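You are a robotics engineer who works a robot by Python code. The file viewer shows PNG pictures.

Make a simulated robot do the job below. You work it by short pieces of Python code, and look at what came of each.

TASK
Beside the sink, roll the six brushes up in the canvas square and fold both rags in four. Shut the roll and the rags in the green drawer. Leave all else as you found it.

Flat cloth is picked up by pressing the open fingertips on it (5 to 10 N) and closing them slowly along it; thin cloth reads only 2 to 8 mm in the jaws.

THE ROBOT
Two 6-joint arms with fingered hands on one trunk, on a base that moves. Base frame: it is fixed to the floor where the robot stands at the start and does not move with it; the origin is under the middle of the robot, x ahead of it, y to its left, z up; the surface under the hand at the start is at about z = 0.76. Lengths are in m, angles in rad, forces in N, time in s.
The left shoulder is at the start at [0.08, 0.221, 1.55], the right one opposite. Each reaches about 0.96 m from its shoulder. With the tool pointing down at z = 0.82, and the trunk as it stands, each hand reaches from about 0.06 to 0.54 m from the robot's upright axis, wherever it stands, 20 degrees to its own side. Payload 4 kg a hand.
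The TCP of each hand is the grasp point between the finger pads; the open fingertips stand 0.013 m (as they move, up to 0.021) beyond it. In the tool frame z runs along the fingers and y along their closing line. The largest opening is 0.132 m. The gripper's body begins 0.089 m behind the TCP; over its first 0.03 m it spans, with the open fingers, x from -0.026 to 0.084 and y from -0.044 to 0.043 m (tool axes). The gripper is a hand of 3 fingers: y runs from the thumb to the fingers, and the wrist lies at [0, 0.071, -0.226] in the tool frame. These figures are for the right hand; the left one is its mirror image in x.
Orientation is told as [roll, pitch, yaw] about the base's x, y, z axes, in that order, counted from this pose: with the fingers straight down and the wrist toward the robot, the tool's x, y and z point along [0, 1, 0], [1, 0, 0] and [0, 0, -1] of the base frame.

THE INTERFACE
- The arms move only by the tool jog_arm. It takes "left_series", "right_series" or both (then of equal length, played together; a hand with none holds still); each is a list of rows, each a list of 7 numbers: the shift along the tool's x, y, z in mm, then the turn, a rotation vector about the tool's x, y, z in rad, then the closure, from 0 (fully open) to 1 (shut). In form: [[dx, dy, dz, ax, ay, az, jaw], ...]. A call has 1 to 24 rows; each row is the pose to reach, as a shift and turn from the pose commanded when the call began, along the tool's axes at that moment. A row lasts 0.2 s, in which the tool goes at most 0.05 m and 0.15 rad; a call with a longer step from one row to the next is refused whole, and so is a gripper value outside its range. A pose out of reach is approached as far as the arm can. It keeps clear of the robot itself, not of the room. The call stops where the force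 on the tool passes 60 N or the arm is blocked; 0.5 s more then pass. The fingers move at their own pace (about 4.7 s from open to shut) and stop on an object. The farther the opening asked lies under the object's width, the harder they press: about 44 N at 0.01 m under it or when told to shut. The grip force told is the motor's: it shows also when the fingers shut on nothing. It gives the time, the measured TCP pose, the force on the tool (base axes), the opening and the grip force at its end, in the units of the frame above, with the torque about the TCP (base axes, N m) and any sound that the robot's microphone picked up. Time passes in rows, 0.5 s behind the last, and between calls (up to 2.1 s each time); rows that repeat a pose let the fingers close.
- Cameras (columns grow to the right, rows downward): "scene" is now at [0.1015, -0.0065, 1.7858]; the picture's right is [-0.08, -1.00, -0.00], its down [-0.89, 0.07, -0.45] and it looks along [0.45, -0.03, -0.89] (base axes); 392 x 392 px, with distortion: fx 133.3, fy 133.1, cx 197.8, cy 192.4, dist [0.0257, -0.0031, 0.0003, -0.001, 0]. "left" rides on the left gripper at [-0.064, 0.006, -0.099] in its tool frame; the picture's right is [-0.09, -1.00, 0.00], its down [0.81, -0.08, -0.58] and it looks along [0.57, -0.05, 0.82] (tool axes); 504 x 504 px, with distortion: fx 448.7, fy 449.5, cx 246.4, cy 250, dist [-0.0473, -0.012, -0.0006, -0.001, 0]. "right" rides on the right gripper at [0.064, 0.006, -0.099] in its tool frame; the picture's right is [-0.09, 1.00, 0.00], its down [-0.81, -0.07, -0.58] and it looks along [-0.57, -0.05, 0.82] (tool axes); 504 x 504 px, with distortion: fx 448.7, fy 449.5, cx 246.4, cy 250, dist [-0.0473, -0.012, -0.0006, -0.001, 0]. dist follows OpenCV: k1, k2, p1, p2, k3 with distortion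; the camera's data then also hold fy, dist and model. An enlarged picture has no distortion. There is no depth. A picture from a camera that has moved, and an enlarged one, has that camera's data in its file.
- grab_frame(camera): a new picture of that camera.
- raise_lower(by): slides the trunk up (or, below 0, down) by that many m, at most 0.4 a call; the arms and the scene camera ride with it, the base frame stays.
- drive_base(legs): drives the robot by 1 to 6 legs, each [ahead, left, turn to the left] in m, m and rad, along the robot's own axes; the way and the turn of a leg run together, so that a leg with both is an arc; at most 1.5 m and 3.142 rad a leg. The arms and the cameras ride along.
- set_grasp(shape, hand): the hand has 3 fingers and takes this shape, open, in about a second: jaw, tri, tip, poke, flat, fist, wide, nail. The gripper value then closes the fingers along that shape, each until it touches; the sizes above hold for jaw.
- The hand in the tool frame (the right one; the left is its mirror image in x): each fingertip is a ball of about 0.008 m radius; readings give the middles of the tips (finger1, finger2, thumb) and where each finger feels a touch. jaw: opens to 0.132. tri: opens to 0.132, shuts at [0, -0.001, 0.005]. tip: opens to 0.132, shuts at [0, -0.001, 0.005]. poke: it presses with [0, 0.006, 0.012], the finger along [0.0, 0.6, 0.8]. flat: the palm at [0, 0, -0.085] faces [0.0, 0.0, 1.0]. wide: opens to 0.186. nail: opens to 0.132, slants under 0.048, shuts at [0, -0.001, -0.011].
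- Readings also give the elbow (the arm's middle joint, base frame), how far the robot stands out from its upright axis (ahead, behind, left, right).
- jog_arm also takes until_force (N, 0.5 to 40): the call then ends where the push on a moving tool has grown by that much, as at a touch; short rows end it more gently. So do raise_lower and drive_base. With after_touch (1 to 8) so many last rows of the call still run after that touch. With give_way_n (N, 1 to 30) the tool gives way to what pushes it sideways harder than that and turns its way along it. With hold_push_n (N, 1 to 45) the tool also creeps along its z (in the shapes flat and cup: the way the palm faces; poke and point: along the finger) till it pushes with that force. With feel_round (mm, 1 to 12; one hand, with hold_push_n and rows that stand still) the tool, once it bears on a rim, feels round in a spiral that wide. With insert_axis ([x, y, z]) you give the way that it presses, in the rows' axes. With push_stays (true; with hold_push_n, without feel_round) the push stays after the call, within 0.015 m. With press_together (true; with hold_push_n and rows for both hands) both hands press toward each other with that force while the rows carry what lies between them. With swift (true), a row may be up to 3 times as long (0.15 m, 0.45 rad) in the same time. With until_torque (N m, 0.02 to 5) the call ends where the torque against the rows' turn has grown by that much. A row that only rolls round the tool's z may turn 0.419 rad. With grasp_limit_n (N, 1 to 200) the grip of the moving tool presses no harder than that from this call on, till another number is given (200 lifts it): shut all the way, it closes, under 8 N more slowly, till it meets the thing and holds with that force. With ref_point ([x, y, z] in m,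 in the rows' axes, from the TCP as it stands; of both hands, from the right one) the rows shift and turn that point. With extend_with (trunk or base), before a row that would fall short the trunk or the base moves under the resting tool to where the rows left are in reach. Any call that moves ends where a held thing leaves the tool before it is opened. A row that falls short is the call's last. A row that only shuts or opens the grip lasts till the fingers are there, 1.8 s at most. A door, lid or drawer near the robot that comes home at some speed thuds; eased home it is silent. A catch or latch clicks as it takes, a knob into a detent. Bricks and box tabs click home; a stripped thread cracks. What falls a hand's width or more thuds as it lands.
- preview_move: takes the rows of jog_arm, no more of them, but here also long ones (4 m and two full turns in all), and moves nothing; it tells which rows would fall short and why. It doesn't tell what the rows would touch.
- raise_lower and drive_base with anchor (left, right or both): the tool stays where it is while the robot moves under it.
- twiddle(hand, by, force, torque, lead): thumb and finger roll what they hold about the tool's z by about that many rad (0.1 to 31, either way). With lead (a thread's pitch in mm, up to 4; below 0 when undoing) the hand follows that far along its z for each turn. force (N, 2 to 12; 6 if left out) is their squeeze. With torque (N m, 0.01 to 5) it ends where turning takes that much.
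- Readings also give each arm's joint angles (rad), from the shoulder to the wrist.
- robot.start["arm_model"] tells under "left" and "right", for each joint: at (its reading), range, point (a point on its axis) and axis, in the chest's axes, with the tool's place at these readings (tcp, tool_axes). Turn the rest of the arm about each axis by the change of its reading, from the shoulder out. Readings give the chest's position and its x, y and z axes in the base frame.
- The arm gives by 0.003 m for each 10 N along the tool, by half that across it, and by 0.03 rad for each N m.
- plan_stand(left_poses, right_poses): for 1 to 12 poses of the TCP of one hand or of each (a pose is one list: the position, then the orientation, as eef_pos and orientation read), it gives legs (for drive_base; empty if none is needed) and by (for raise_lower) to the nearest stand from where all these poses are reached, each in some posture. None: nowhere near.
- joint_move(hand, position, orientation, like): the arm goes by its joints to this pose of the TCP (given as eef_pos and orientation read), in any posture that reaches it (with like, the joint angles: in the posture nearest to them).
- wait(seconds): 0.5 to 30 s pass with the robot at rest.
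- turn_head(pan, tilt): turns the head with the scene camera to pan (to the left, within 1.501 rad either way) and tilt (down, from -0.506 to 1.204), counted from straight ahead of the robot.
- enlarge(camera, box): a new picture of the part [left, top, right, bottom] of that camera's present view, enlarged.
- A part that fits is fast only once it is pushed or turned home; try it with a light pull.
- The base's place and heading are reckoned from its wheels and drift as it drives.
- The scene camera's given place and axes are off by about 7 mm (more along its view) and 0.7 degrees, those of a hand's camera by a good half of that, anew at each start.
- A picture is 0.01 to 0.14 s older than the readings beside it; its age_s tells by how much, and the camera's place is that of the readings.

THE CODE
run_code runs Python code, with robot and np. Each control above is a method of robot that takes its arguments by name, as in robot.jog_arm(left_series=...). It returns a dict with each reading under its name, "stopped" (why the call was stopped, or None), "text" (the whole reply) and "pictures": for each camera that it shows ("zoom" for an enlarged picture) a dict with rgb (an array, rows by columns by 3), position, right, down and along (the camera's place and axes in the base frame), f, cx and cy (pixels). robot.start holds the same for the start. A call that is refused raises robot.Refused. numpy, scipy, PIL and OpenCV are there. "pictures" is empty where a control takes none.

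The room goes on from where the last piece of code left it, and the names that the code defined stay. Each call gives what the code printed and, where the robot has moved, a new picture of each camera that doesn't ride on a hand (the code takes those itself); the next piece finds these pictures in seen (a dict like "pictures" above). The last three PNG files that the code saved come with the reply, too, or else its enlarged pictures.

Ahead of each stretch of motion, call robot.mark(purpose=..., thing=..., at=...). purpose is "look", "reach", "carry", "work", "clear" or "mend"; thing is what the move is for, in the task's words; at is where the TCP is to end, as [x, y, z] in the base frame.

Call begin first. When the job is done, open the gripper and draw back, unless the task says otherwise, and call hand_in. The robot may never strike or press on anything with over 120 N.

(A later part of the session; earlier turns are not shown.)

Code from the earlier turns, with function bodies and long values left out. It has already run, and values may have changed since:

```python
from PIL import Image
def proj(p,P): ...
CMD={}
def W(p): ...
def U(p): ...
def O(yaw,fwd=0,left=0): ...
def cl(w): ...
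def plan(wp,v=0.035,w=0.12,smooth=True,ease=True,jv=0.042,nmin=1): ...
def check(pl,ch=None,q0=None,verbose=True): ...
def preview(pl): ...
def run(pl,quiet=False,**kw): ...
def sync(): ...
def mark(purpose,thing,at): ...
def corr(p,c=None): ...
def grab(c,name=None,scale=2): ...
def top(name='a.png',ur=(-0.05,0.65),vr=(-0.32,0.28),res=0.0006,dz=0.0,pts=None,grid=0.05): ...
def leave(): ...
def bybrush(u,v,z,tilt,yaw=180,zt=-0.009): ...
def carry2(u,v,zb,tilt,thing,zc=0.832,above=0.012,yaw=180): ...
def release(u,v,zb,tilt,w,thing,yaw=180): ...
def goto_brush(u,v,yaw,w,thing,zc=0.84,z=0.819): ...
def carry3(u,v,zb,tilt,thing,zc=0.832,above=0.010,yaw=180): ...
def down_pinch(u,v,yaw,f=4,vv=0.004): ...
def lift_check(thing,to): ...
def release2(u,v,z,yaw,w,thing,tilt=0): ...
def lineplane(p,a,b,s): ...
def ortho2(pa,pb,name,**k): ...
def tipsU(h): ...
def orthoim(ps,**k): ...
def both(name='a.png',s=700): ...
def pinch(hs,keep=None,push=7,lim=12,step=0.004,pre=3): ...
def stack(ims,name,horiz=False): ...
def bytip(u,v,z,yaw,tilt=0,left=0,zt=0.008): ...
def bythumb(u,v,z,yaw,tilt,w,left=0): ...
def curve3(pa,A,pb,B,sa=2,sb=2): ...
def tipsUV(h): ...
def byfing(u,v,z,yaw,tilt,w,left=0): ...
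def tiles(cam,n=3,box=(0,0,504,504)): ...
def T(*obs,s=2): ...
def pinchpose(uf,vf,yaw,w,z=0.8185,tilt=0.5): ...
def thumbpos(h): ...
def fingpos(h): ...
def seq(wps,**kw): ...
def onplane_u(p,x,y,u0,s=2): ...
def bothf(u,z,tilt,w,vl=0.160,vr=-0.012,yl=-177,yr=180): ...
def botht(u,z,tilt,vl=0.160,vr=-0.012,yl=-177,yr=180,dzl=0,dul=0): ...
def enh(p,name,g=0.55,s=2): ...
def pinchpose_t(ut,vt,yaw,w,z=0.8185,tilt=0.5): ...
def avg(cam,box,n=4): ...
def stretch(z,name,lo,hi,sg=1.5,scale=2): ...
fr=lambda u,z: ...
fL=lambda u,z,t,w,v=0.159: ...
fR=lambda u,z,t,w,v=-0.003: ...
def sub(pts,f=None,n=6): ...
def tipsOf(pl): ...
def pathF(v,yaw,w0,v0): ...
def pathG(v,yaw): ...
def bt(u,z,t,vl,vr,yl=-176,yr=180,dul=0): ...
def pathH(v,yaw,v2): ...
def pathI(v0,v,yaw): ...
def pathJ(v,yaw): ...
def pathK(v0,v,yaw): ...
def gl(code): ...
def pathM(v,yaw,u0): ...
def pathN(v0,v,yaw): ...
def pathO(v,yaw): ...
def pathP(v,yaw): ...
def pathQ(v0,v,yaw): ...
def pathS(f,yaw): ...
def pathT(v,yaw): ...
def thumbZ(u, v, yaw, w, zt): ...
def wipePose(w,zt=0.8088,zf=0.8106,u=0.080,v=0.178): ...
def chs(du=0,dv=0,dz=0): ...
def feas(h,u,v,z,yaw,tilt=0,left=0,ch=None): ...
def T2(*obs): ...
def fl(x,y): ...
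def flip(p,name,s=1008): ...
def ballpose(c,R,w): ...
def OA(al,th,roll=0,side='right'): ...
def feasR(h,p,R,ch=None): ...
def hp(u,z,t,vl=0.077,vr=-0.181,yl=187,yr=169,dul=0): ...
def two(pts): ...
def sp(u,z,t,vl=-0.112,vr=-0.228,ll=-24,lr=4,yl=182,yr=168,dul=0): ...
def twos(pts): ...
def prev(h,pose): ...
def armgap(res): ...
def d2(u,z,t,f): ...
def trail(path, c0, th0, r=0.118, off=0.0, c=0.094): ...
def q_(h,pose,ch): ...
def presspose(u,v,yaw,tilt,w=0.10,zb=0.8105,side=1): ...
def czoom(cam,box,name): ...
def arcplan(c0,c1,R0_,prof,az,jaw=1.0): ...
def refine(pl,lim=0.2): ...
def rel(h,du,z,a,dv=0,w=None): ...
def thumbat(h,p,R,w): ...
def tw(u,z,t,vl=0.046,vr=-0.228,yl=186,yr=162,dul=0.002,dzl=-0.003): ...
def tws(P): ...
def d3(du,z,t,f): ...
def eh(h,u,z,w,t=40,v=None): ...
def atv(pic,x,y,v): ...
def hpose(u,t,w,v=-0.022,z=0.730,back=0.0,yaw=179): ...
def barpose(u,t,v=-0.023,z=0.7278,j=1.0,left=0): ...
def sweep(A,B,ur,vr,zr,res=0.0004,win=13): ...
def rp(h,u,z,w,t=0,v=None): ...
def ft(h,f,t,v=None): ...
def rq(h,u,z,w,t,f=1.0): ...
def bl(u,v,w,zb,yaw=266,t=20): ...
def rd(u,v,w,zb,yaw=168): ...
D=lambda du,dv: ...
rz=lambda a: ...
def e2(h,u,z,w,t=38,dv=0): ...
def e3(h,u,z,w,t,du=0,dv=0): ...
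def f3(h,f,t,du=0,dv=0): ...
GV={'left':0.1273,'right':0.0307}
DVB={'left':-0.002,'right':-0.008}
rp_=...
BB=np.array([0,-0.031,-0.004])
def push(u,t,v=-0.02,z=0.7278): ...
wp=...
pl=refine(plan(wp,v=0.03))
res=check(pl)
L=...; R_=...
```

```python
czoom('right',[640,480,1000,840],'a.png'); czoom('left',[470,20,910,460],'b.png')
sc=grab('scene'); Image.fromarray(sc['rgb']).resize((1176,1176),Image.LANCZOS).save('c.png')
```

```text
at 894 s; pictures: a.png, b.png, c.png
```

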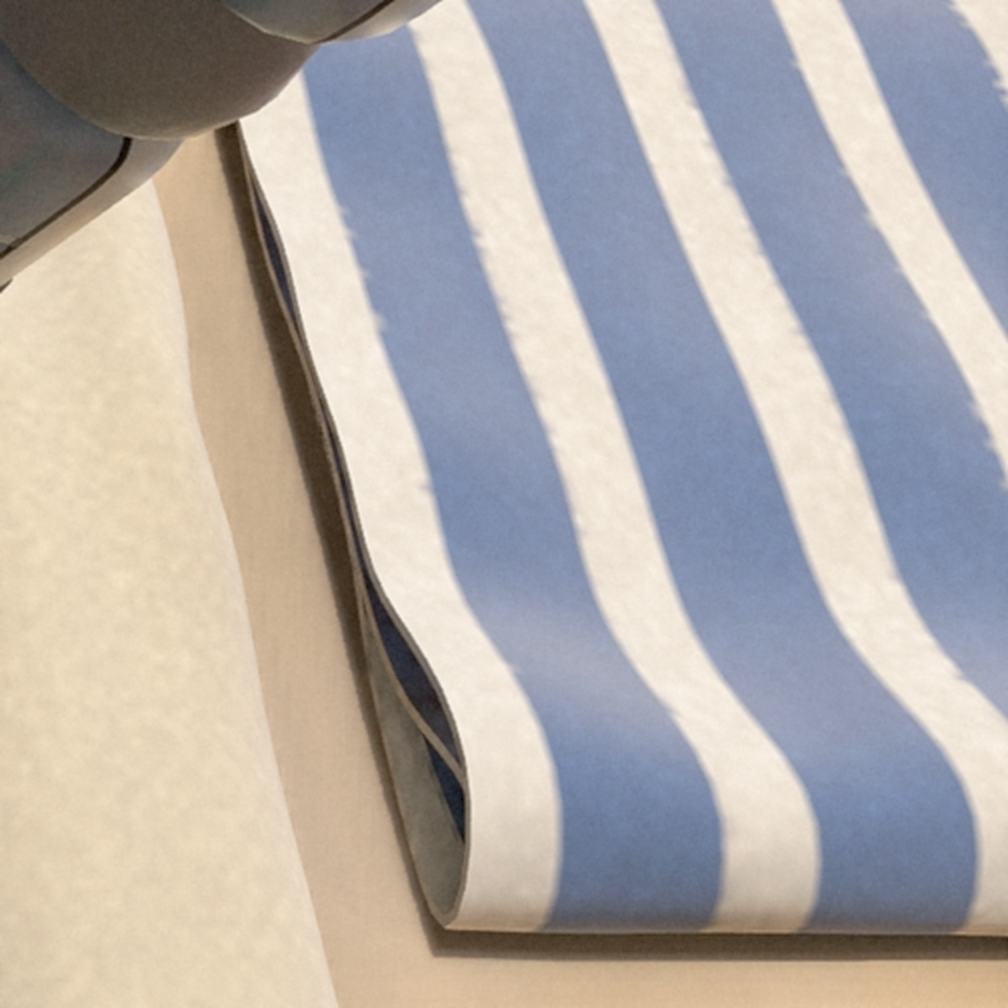

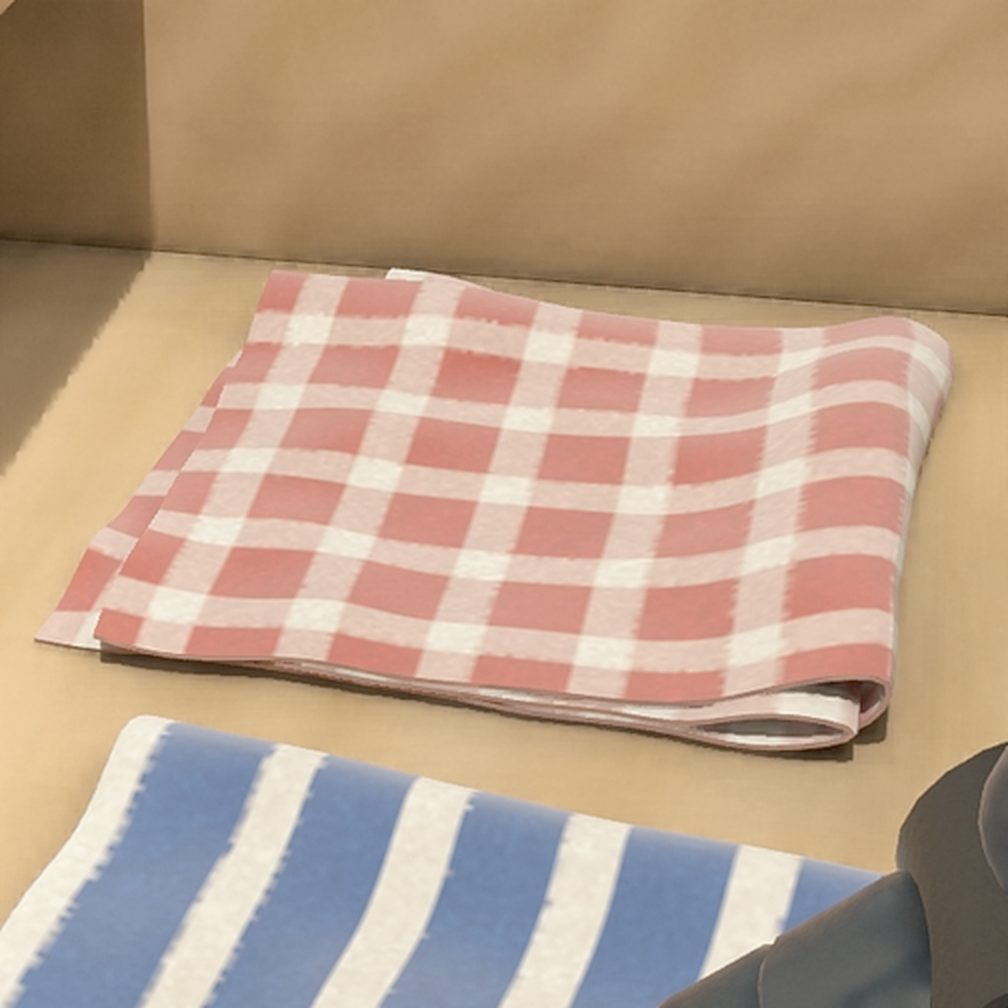

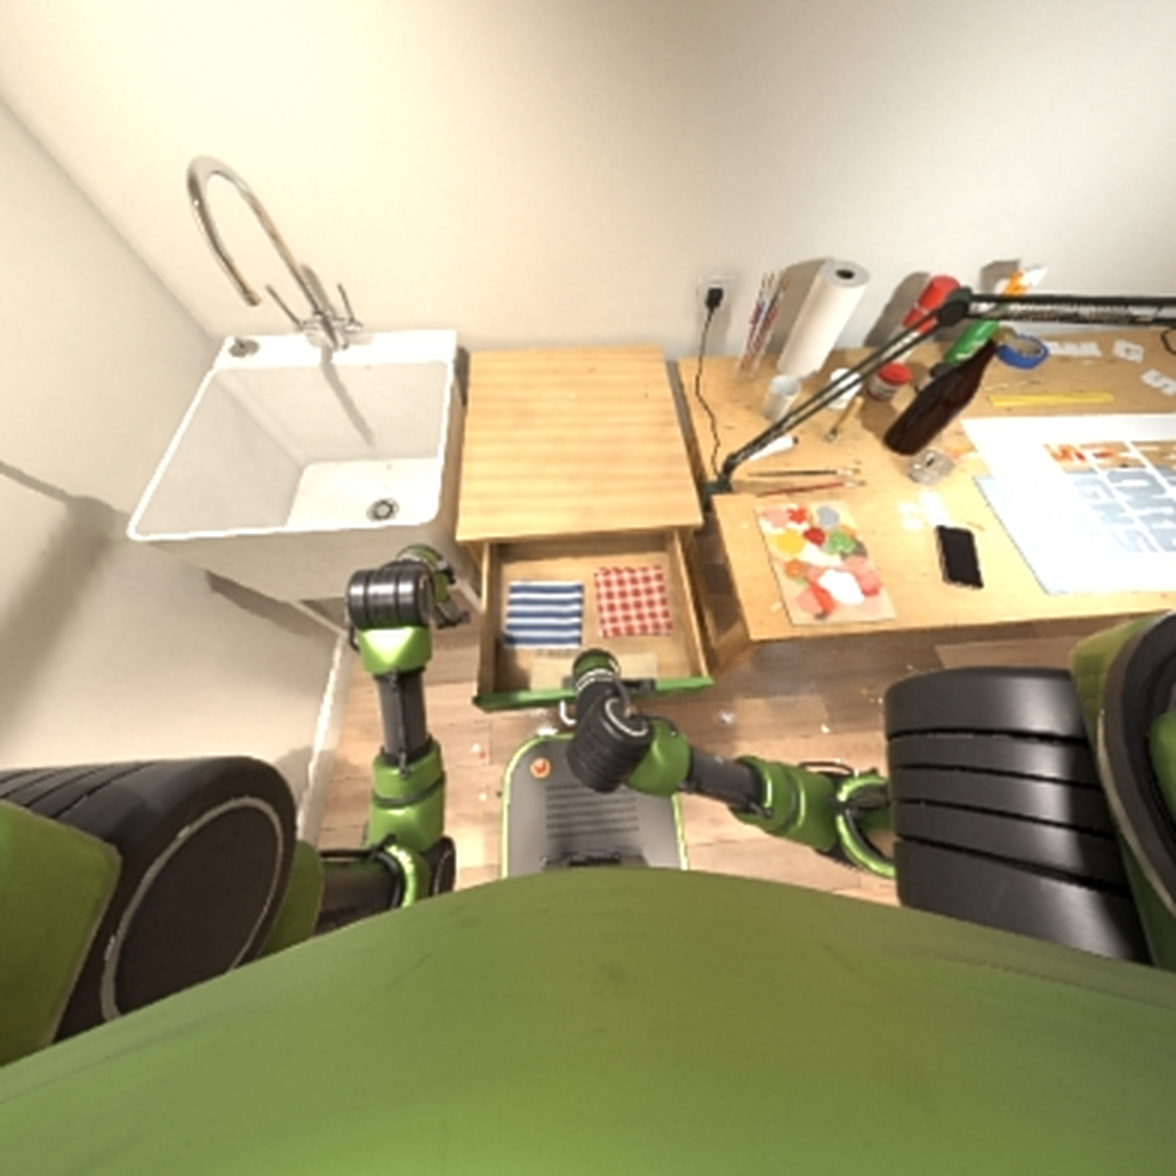

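```python
wp={'right':[ballpose([-0.385,-0.018,0.795],O(178,7,1),0.0),push(-0.369,9,z=0.738),push(-0.363,10)]}
pl=refine(plan(wp,v=0.025)); check(pl); print(preview(pl)['text'][:60])
mark('reach','green drawer',wp['right'][-1][0])
r=run(pl,grasp_limit_n=20)
R_=grab('right'); flip(R_,'b.png')
print(1007-2*proj(corr(R_),np.array([W([-0.353,v,0.7278]) for v in (0.02,-0.02,-0.05)])))
```

```text
right 8 rows; maxerr 0.0000 bad [] maxdq 0.10 minmargin 0.11 qend [-1.65 -0.49  0.    2.16 -0.88 -1.71 -1.58] elbow zmin 0.92
every row is in reach
right fingertips at the last pose, as now bent (base frame): [[-0.072, -0.182, 0.711], [-0.074, -0.158, 0.712], [-0.049, -0.168, 0.717]]
every row is in reach
right fingertips at the last pose, as 
right joints allow a turn about the tool's z of: [0.349, -1.222]
right uvz [-0.3924 -0.0194  0.7184] rpy [ -0.5   9.9 177.9] F [-1.2, 1.3, -0.4] w 0.0 g 3.1 q [-1.66, -0.49, 0.0, 2.166, -0.878, -1.721, -1.571]
t 896.5 stopped None chest [-0.2332, -0.1679, 1.2793]
[[715.784528   310.76454705]
 [788.69566144 499.25225176]
 [861.18366793 690.27819033]]
at 896 s; pictures: scene, b.png
```

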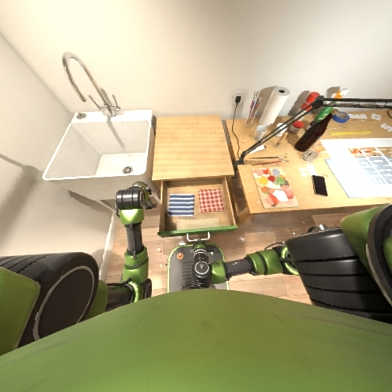

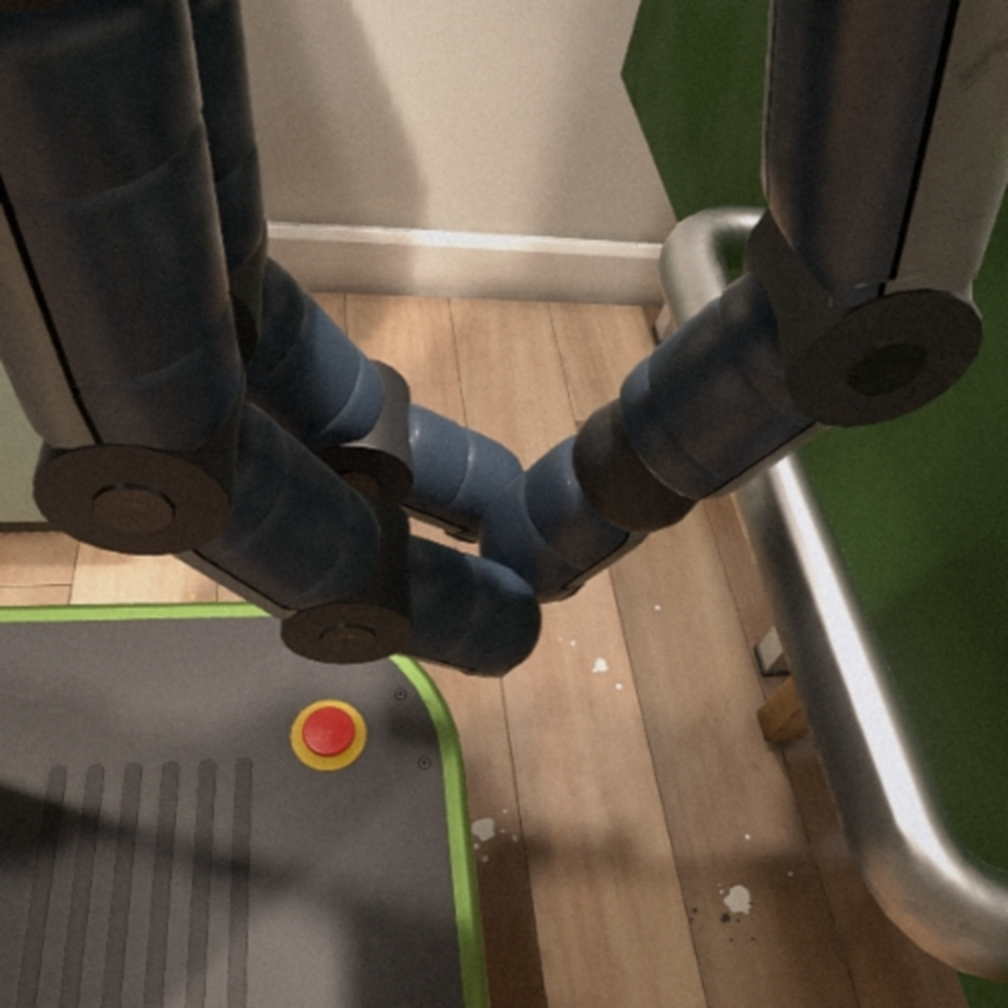

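```python
wp={'right':[push(-0.345,11.5),push(-0.25,22),push(-0.045,32)]}
pl=refine(plan(wp,v=0.018)); check(pl); print(preview(pl)['text'][:60])
mark('work','green drawer',push(-0.019,32)[0])
r=run(pl)
R_=grab('right'); flip(R_,'a.png')
if not r['stopped']:
    pl=plan({'right':[push(-0.008,32)]},v=0.004,ease=False)
    r=run(pl,until_force=8); print(r['text'])
R_=grab('right'); flip(R_,'b.png'); zs=top('c.png',ur=(-0.15,0.15),vr=(-0.3,0.26),res=0.0006)
```

```text
right 19 rows; maxerr 0.0001 bad [] maxdq 0.07 minmargin 0.25 qend [-0.71 -0.18  0.    1.74 -1.12 -0.77 -1.87] elbow zmin 0.90
every row is in reach
right fingertips at the last pose, as now bent (base frame): [[0.259, -0.141, 0.701], [0.257, -0.117, 0.702], [0.265, -0.129, 0.708]]
every row is in reach
right fingertips at the last pose, as 
right joints allow a turn about the tool's z of: [5.411, -0.524]
right uvz [-0.0704 -0.0187  0.71  ] rpy [ -1.5  32.3 177.8] F [-7.9, 1.1, 4.0] w 0.0 g 2.7 q [-0.716, -0.19, 0.0, 1.752, -1.131, -0.771, -1.866]
t 900.8 stopped None chest [-0.234, -0.1677, 1.2792]
right joints allow a turn about the tool's z of: [5.411, -0.349] | heard: click | stopped in row 10 (right hand): the force on the tool changed by as much as was asked; the commanded pose now lies on the row's line, as far along as the tool got
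right uvz [-0.0388 -0.0189  0.71  ] rpy [ -1.5  32.6 177.7] F [-6.2, 0.9, 1.8] w 0.0 g 2.8 q [-0.654, -0.127, 0.0, 1.691, -1.108, -0.719, -1.902]
t 903.6 stopped stopped in row 10 (right hand): the force on the tool changed by as much as was asked; the commanded pose now lies on the row's line, as far along as the tool got chest [-0.2335, -0.1676, 1.2792]
time: 903.6
left_eef_pos: [0.1538, 0.0937, 0.8549]
left_orientation: [0.098, 0.101, -2.773]
left_ft_force: [0.7, 0.9, -0.2]
left_wrist_torque: [-0.13, 0.11, -0.05]
left_width: 0.0538
left_gripper_force: 0.2
left_shape: jaw
left_fingertips: [[-0.0119, 0.0353, 0.0051], [0.0123, 0.0358, 0.0054], [0.0003, -0.0368, 0.0039]]
left_joint angles: [-0.033, -0.271, 0.0, 2.447, -0.133, -1.382, -2.854]
left_elbow: [-0.243, 0.055, 0.908]
right_eef_pos: [0.2892, -0.1258, 0.71]
right_orientation: [-0.026, 0.569, -3.058]
right_ft_force: [-6.2, 0.9, 1.8]
right_wrist_torque: [-0.24, -0.24, -0.25]
right_width: 0.0
right_gripper_force: 2.8
right_shape: jaw
right_fingertips: [[0.0119, 0.0064, 0.0046], [-0.0122, 0.0053, 0.0046], [0.0003, -0.0014, 0.002]]
right_touch: [-, -, [-0.0004, -0.0226, -0.0073]]
right_joint angles: [-0.654, -0.127, 0.0, 1.691, -1.108, -0.719, -1.902]
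right_elbow: [-0.136, -0.385, 0.903]
right joints allow a turn about the tool's z of: [5.411, -0.349]
trunk travel left (down, up): [-0.532, 0.308]
robot x, y, heading: [-0.2319, -0.1681, 0.115]
stands out: [0.55, 0.29, 0.31, 0.32]
chest position: [-0.2335, -0.1676, 1.2792]
chest axes: [[0.9934, 0.1151, -0.0005], [-0.1151, 0.9934, -0.0003], [0.0004, 0.0003, 1.0]]
head pan, tilt: [-0.077, 1.096]
heard: click
stopped in row 10 (right hand): the force on the tool changed by as much as was asked; the commanded pose now lies on the row's line, as far along as the tool got
at 904 s; pictures: scene, a.png, b.png, c.png
```

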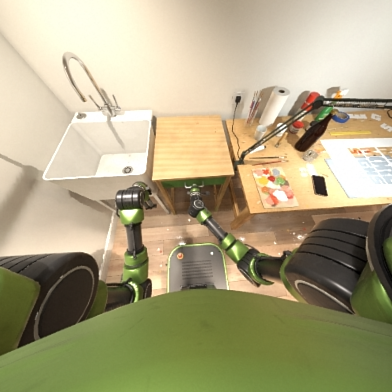

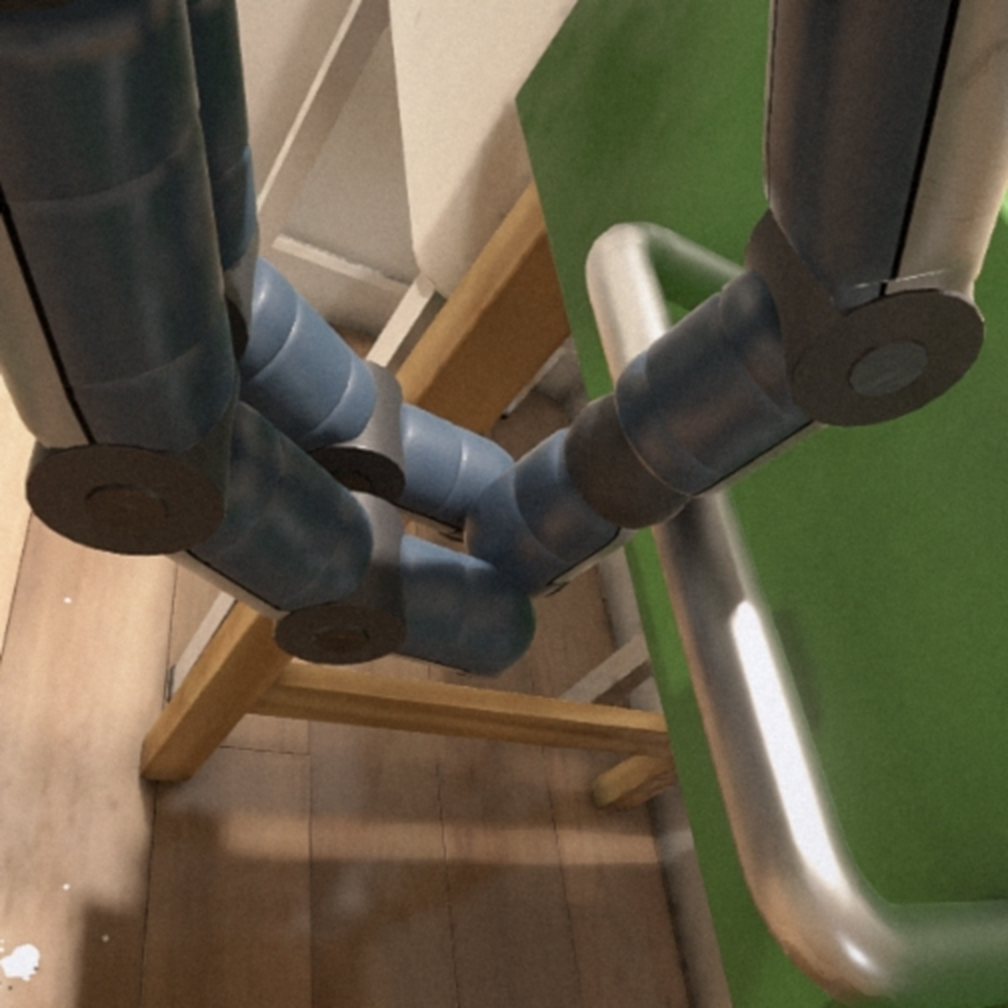

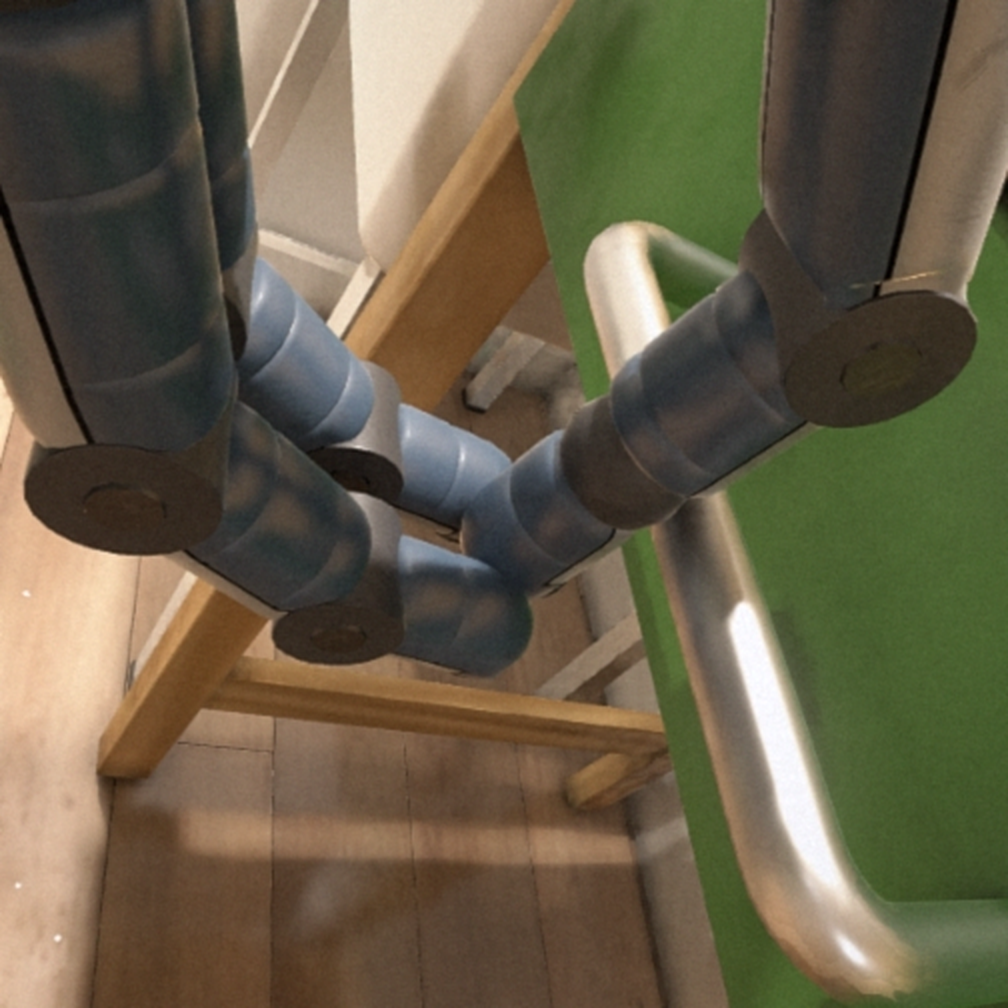

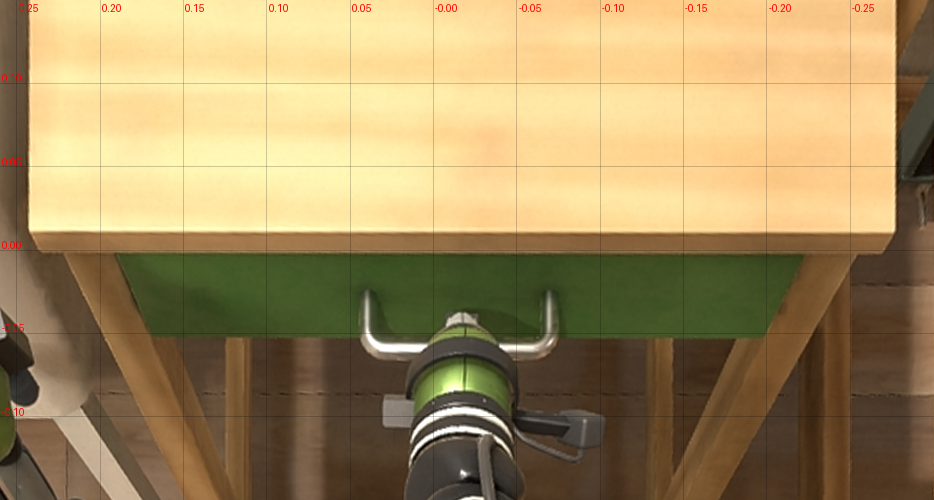

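```python
sync()
pL,RL=CMD['left']
wp={'right':[(W([-0.075,-0.022,0.722]),O(178,31,0),cl(0.008)),(W([-0.125,-0.05,0.77]),O(176,25,0),cl(0.05)),(W([-0.16,-0.09,0.80]),O(175,20,0),cl(0.10))],
    'left':[(pL,RL,cl(0.06)),(pL,RL,cl(0.08)),(pL,RL,cl(0.10))]}
pl=refine(plan(wp,v=0.03,jv=0.06)); res=check(pl); print(armgap(res))
mark('clear','green drawer',wp['right'][-1][0])
r=run(pl)
L,R_=grab('left'),grab('right'); flip(L,'a.png'); zs=top('b.png',ur=(-0.15,0.62),vr=(-0.3,0.26),res=0.0008)
sc=grab('scene'); im=Image.new('RGB',(1568,784)); im.paste(Image.fromarray(robot.start['pictures']['scene']['rgb']).resize((784,784),Image.LANCZOS),(0,0)); im.paste(Image.fromarray(sc['rgb']).resize((784,784),Image.LANCZOS),(784,0)); im.save('c.png')
```

```text
right 14 rows; maxerr 0.0002 bad [] maxdq 0.09 minmargin 0.29 qend [-0.63 -0.4   0.    2.28 -0.68 -1.07 -2.35] elbow zmin 0.90
left 14 rows; maxerr 0.0000 bad [] maxdq 0.01 minmargin 0.13 qend [-0.04 -0.26  0.    2.44 -0.14 -1.38 -2.85] elbow zmin 0.91
min wrist dist 0.291
0.249
left joints allow a turn about the tool's z of: [0.0, -1.047] | right joints allow a turn about the tool's z of: [1.222, -0.349]
right uvz [-0.1582 -0.0894  0.7988] rpy [ -1.9  19.3 174.5] F [-0.4, 2.1, -0.1] w 0.1011 g 0.0 q [-0.637, -0.393, 0.0, 2.279, -0.674, -1.08, -2.344]
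left uvz [-0.1459  0.2154  0.8548] rpy [   5.6    5.8 -166. ] F [0.5, 1.0, 0.1] w 0.1014 g 0.0 q [-0.033, -0.271, 0.0, 2.447, -0.133, -1.381, -2.854]
t 906.8 stopped None chest [-0.2332, -0.1678, 1.2792]
at 907 s; pictures: scene, a.png, b.png, c.png
```

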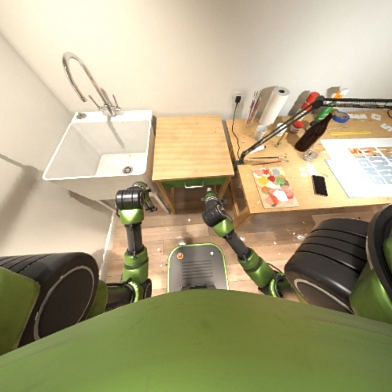

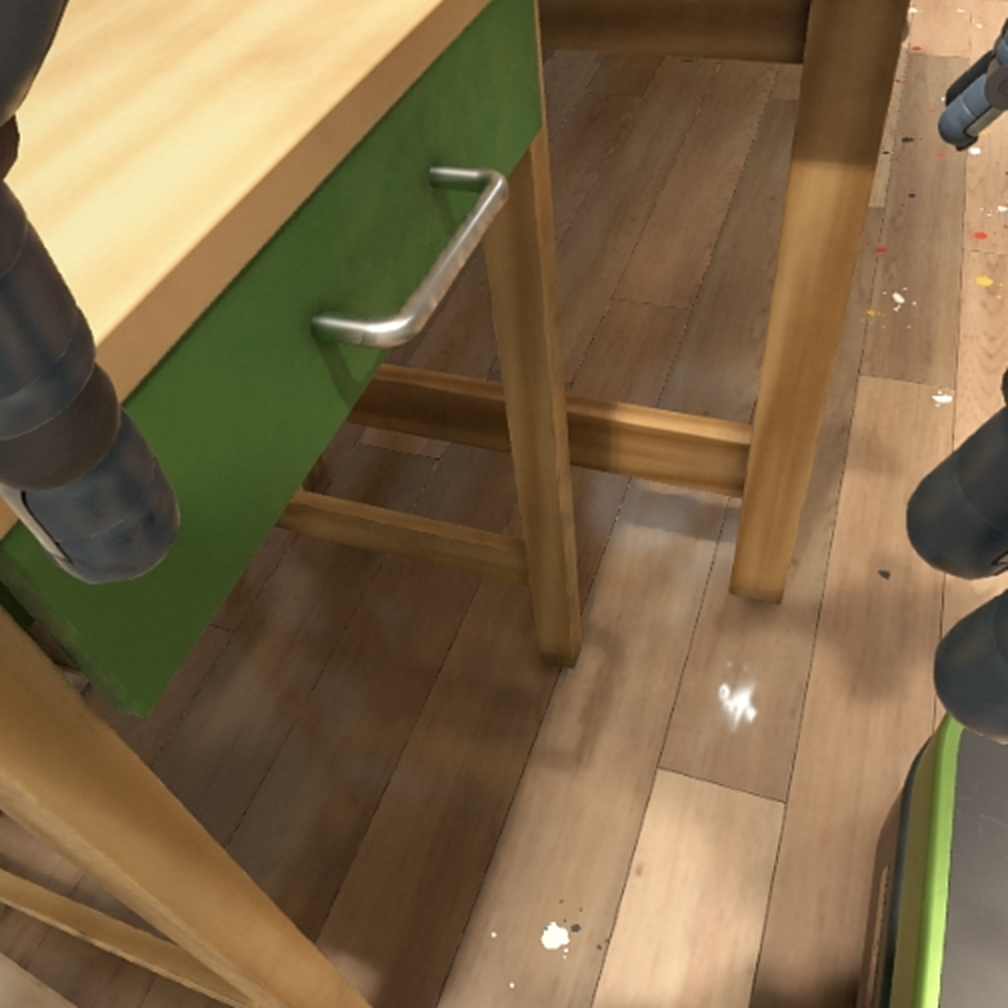

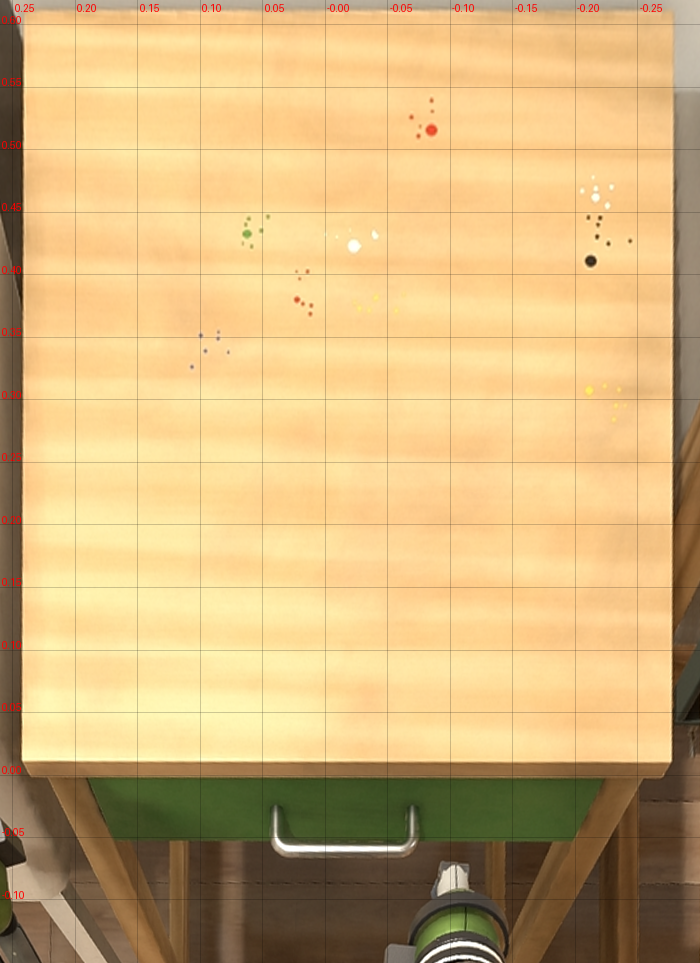

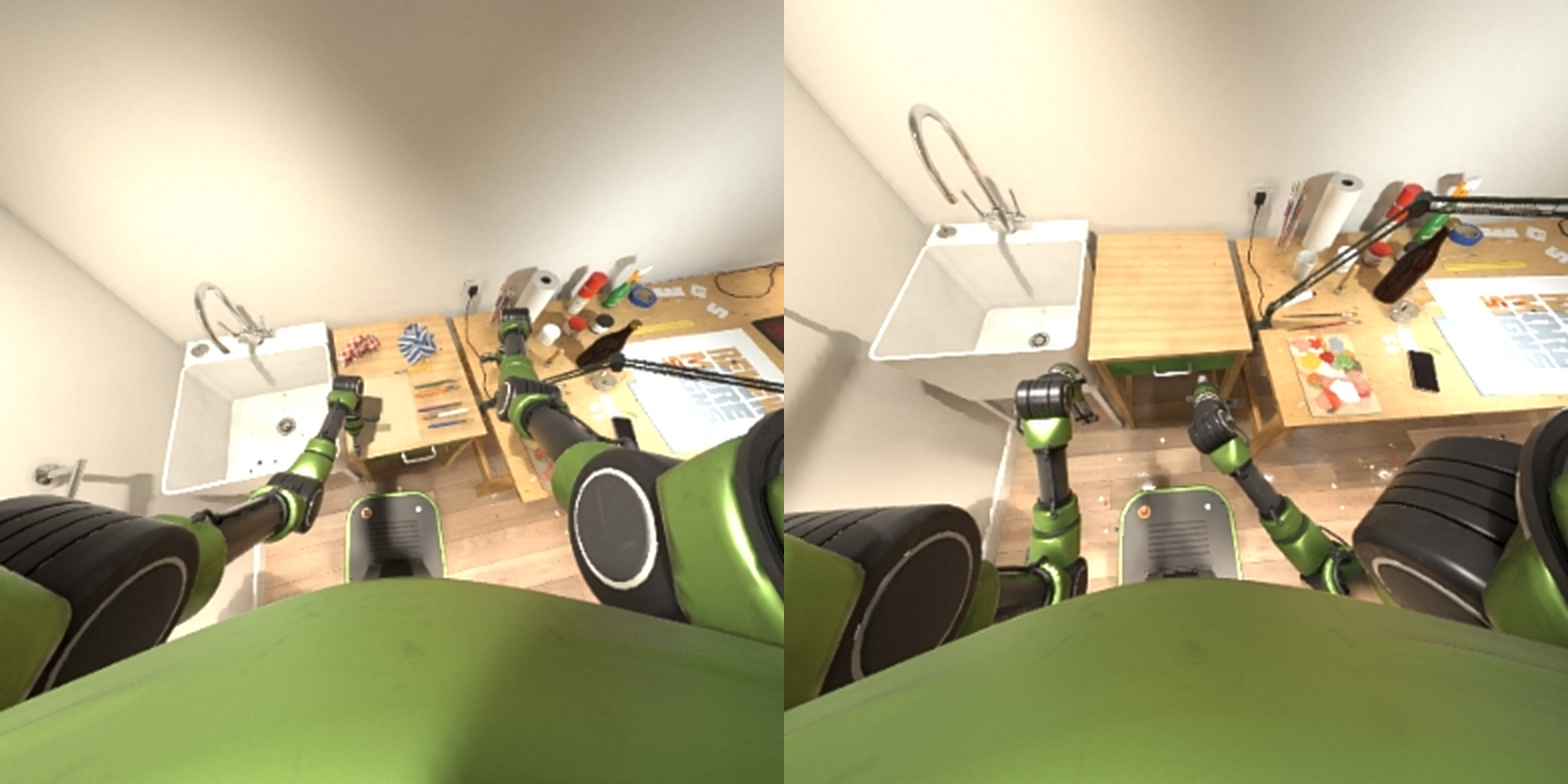

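```python
print('face lower-left',atv(L,*fl(146,716),0.195),'lower-right',atv(L,*fl(542,129),-0.231))
print('handle root',atv(L,*fl(312,327),0.037),atv(L,*fl(431,177),-0.074))
```

```text
face lower-left [0.0221 0.195  0.6742] lower-right [ 0.0187 -0.231   0.6751]
handle root [0.025  0.037  0.7229] [ 0.0177 -0.074   0.7293]
at 907 s; pictures: none, as the robot has not moved
```

Request:
hand_in()

```text
Handed in.
```

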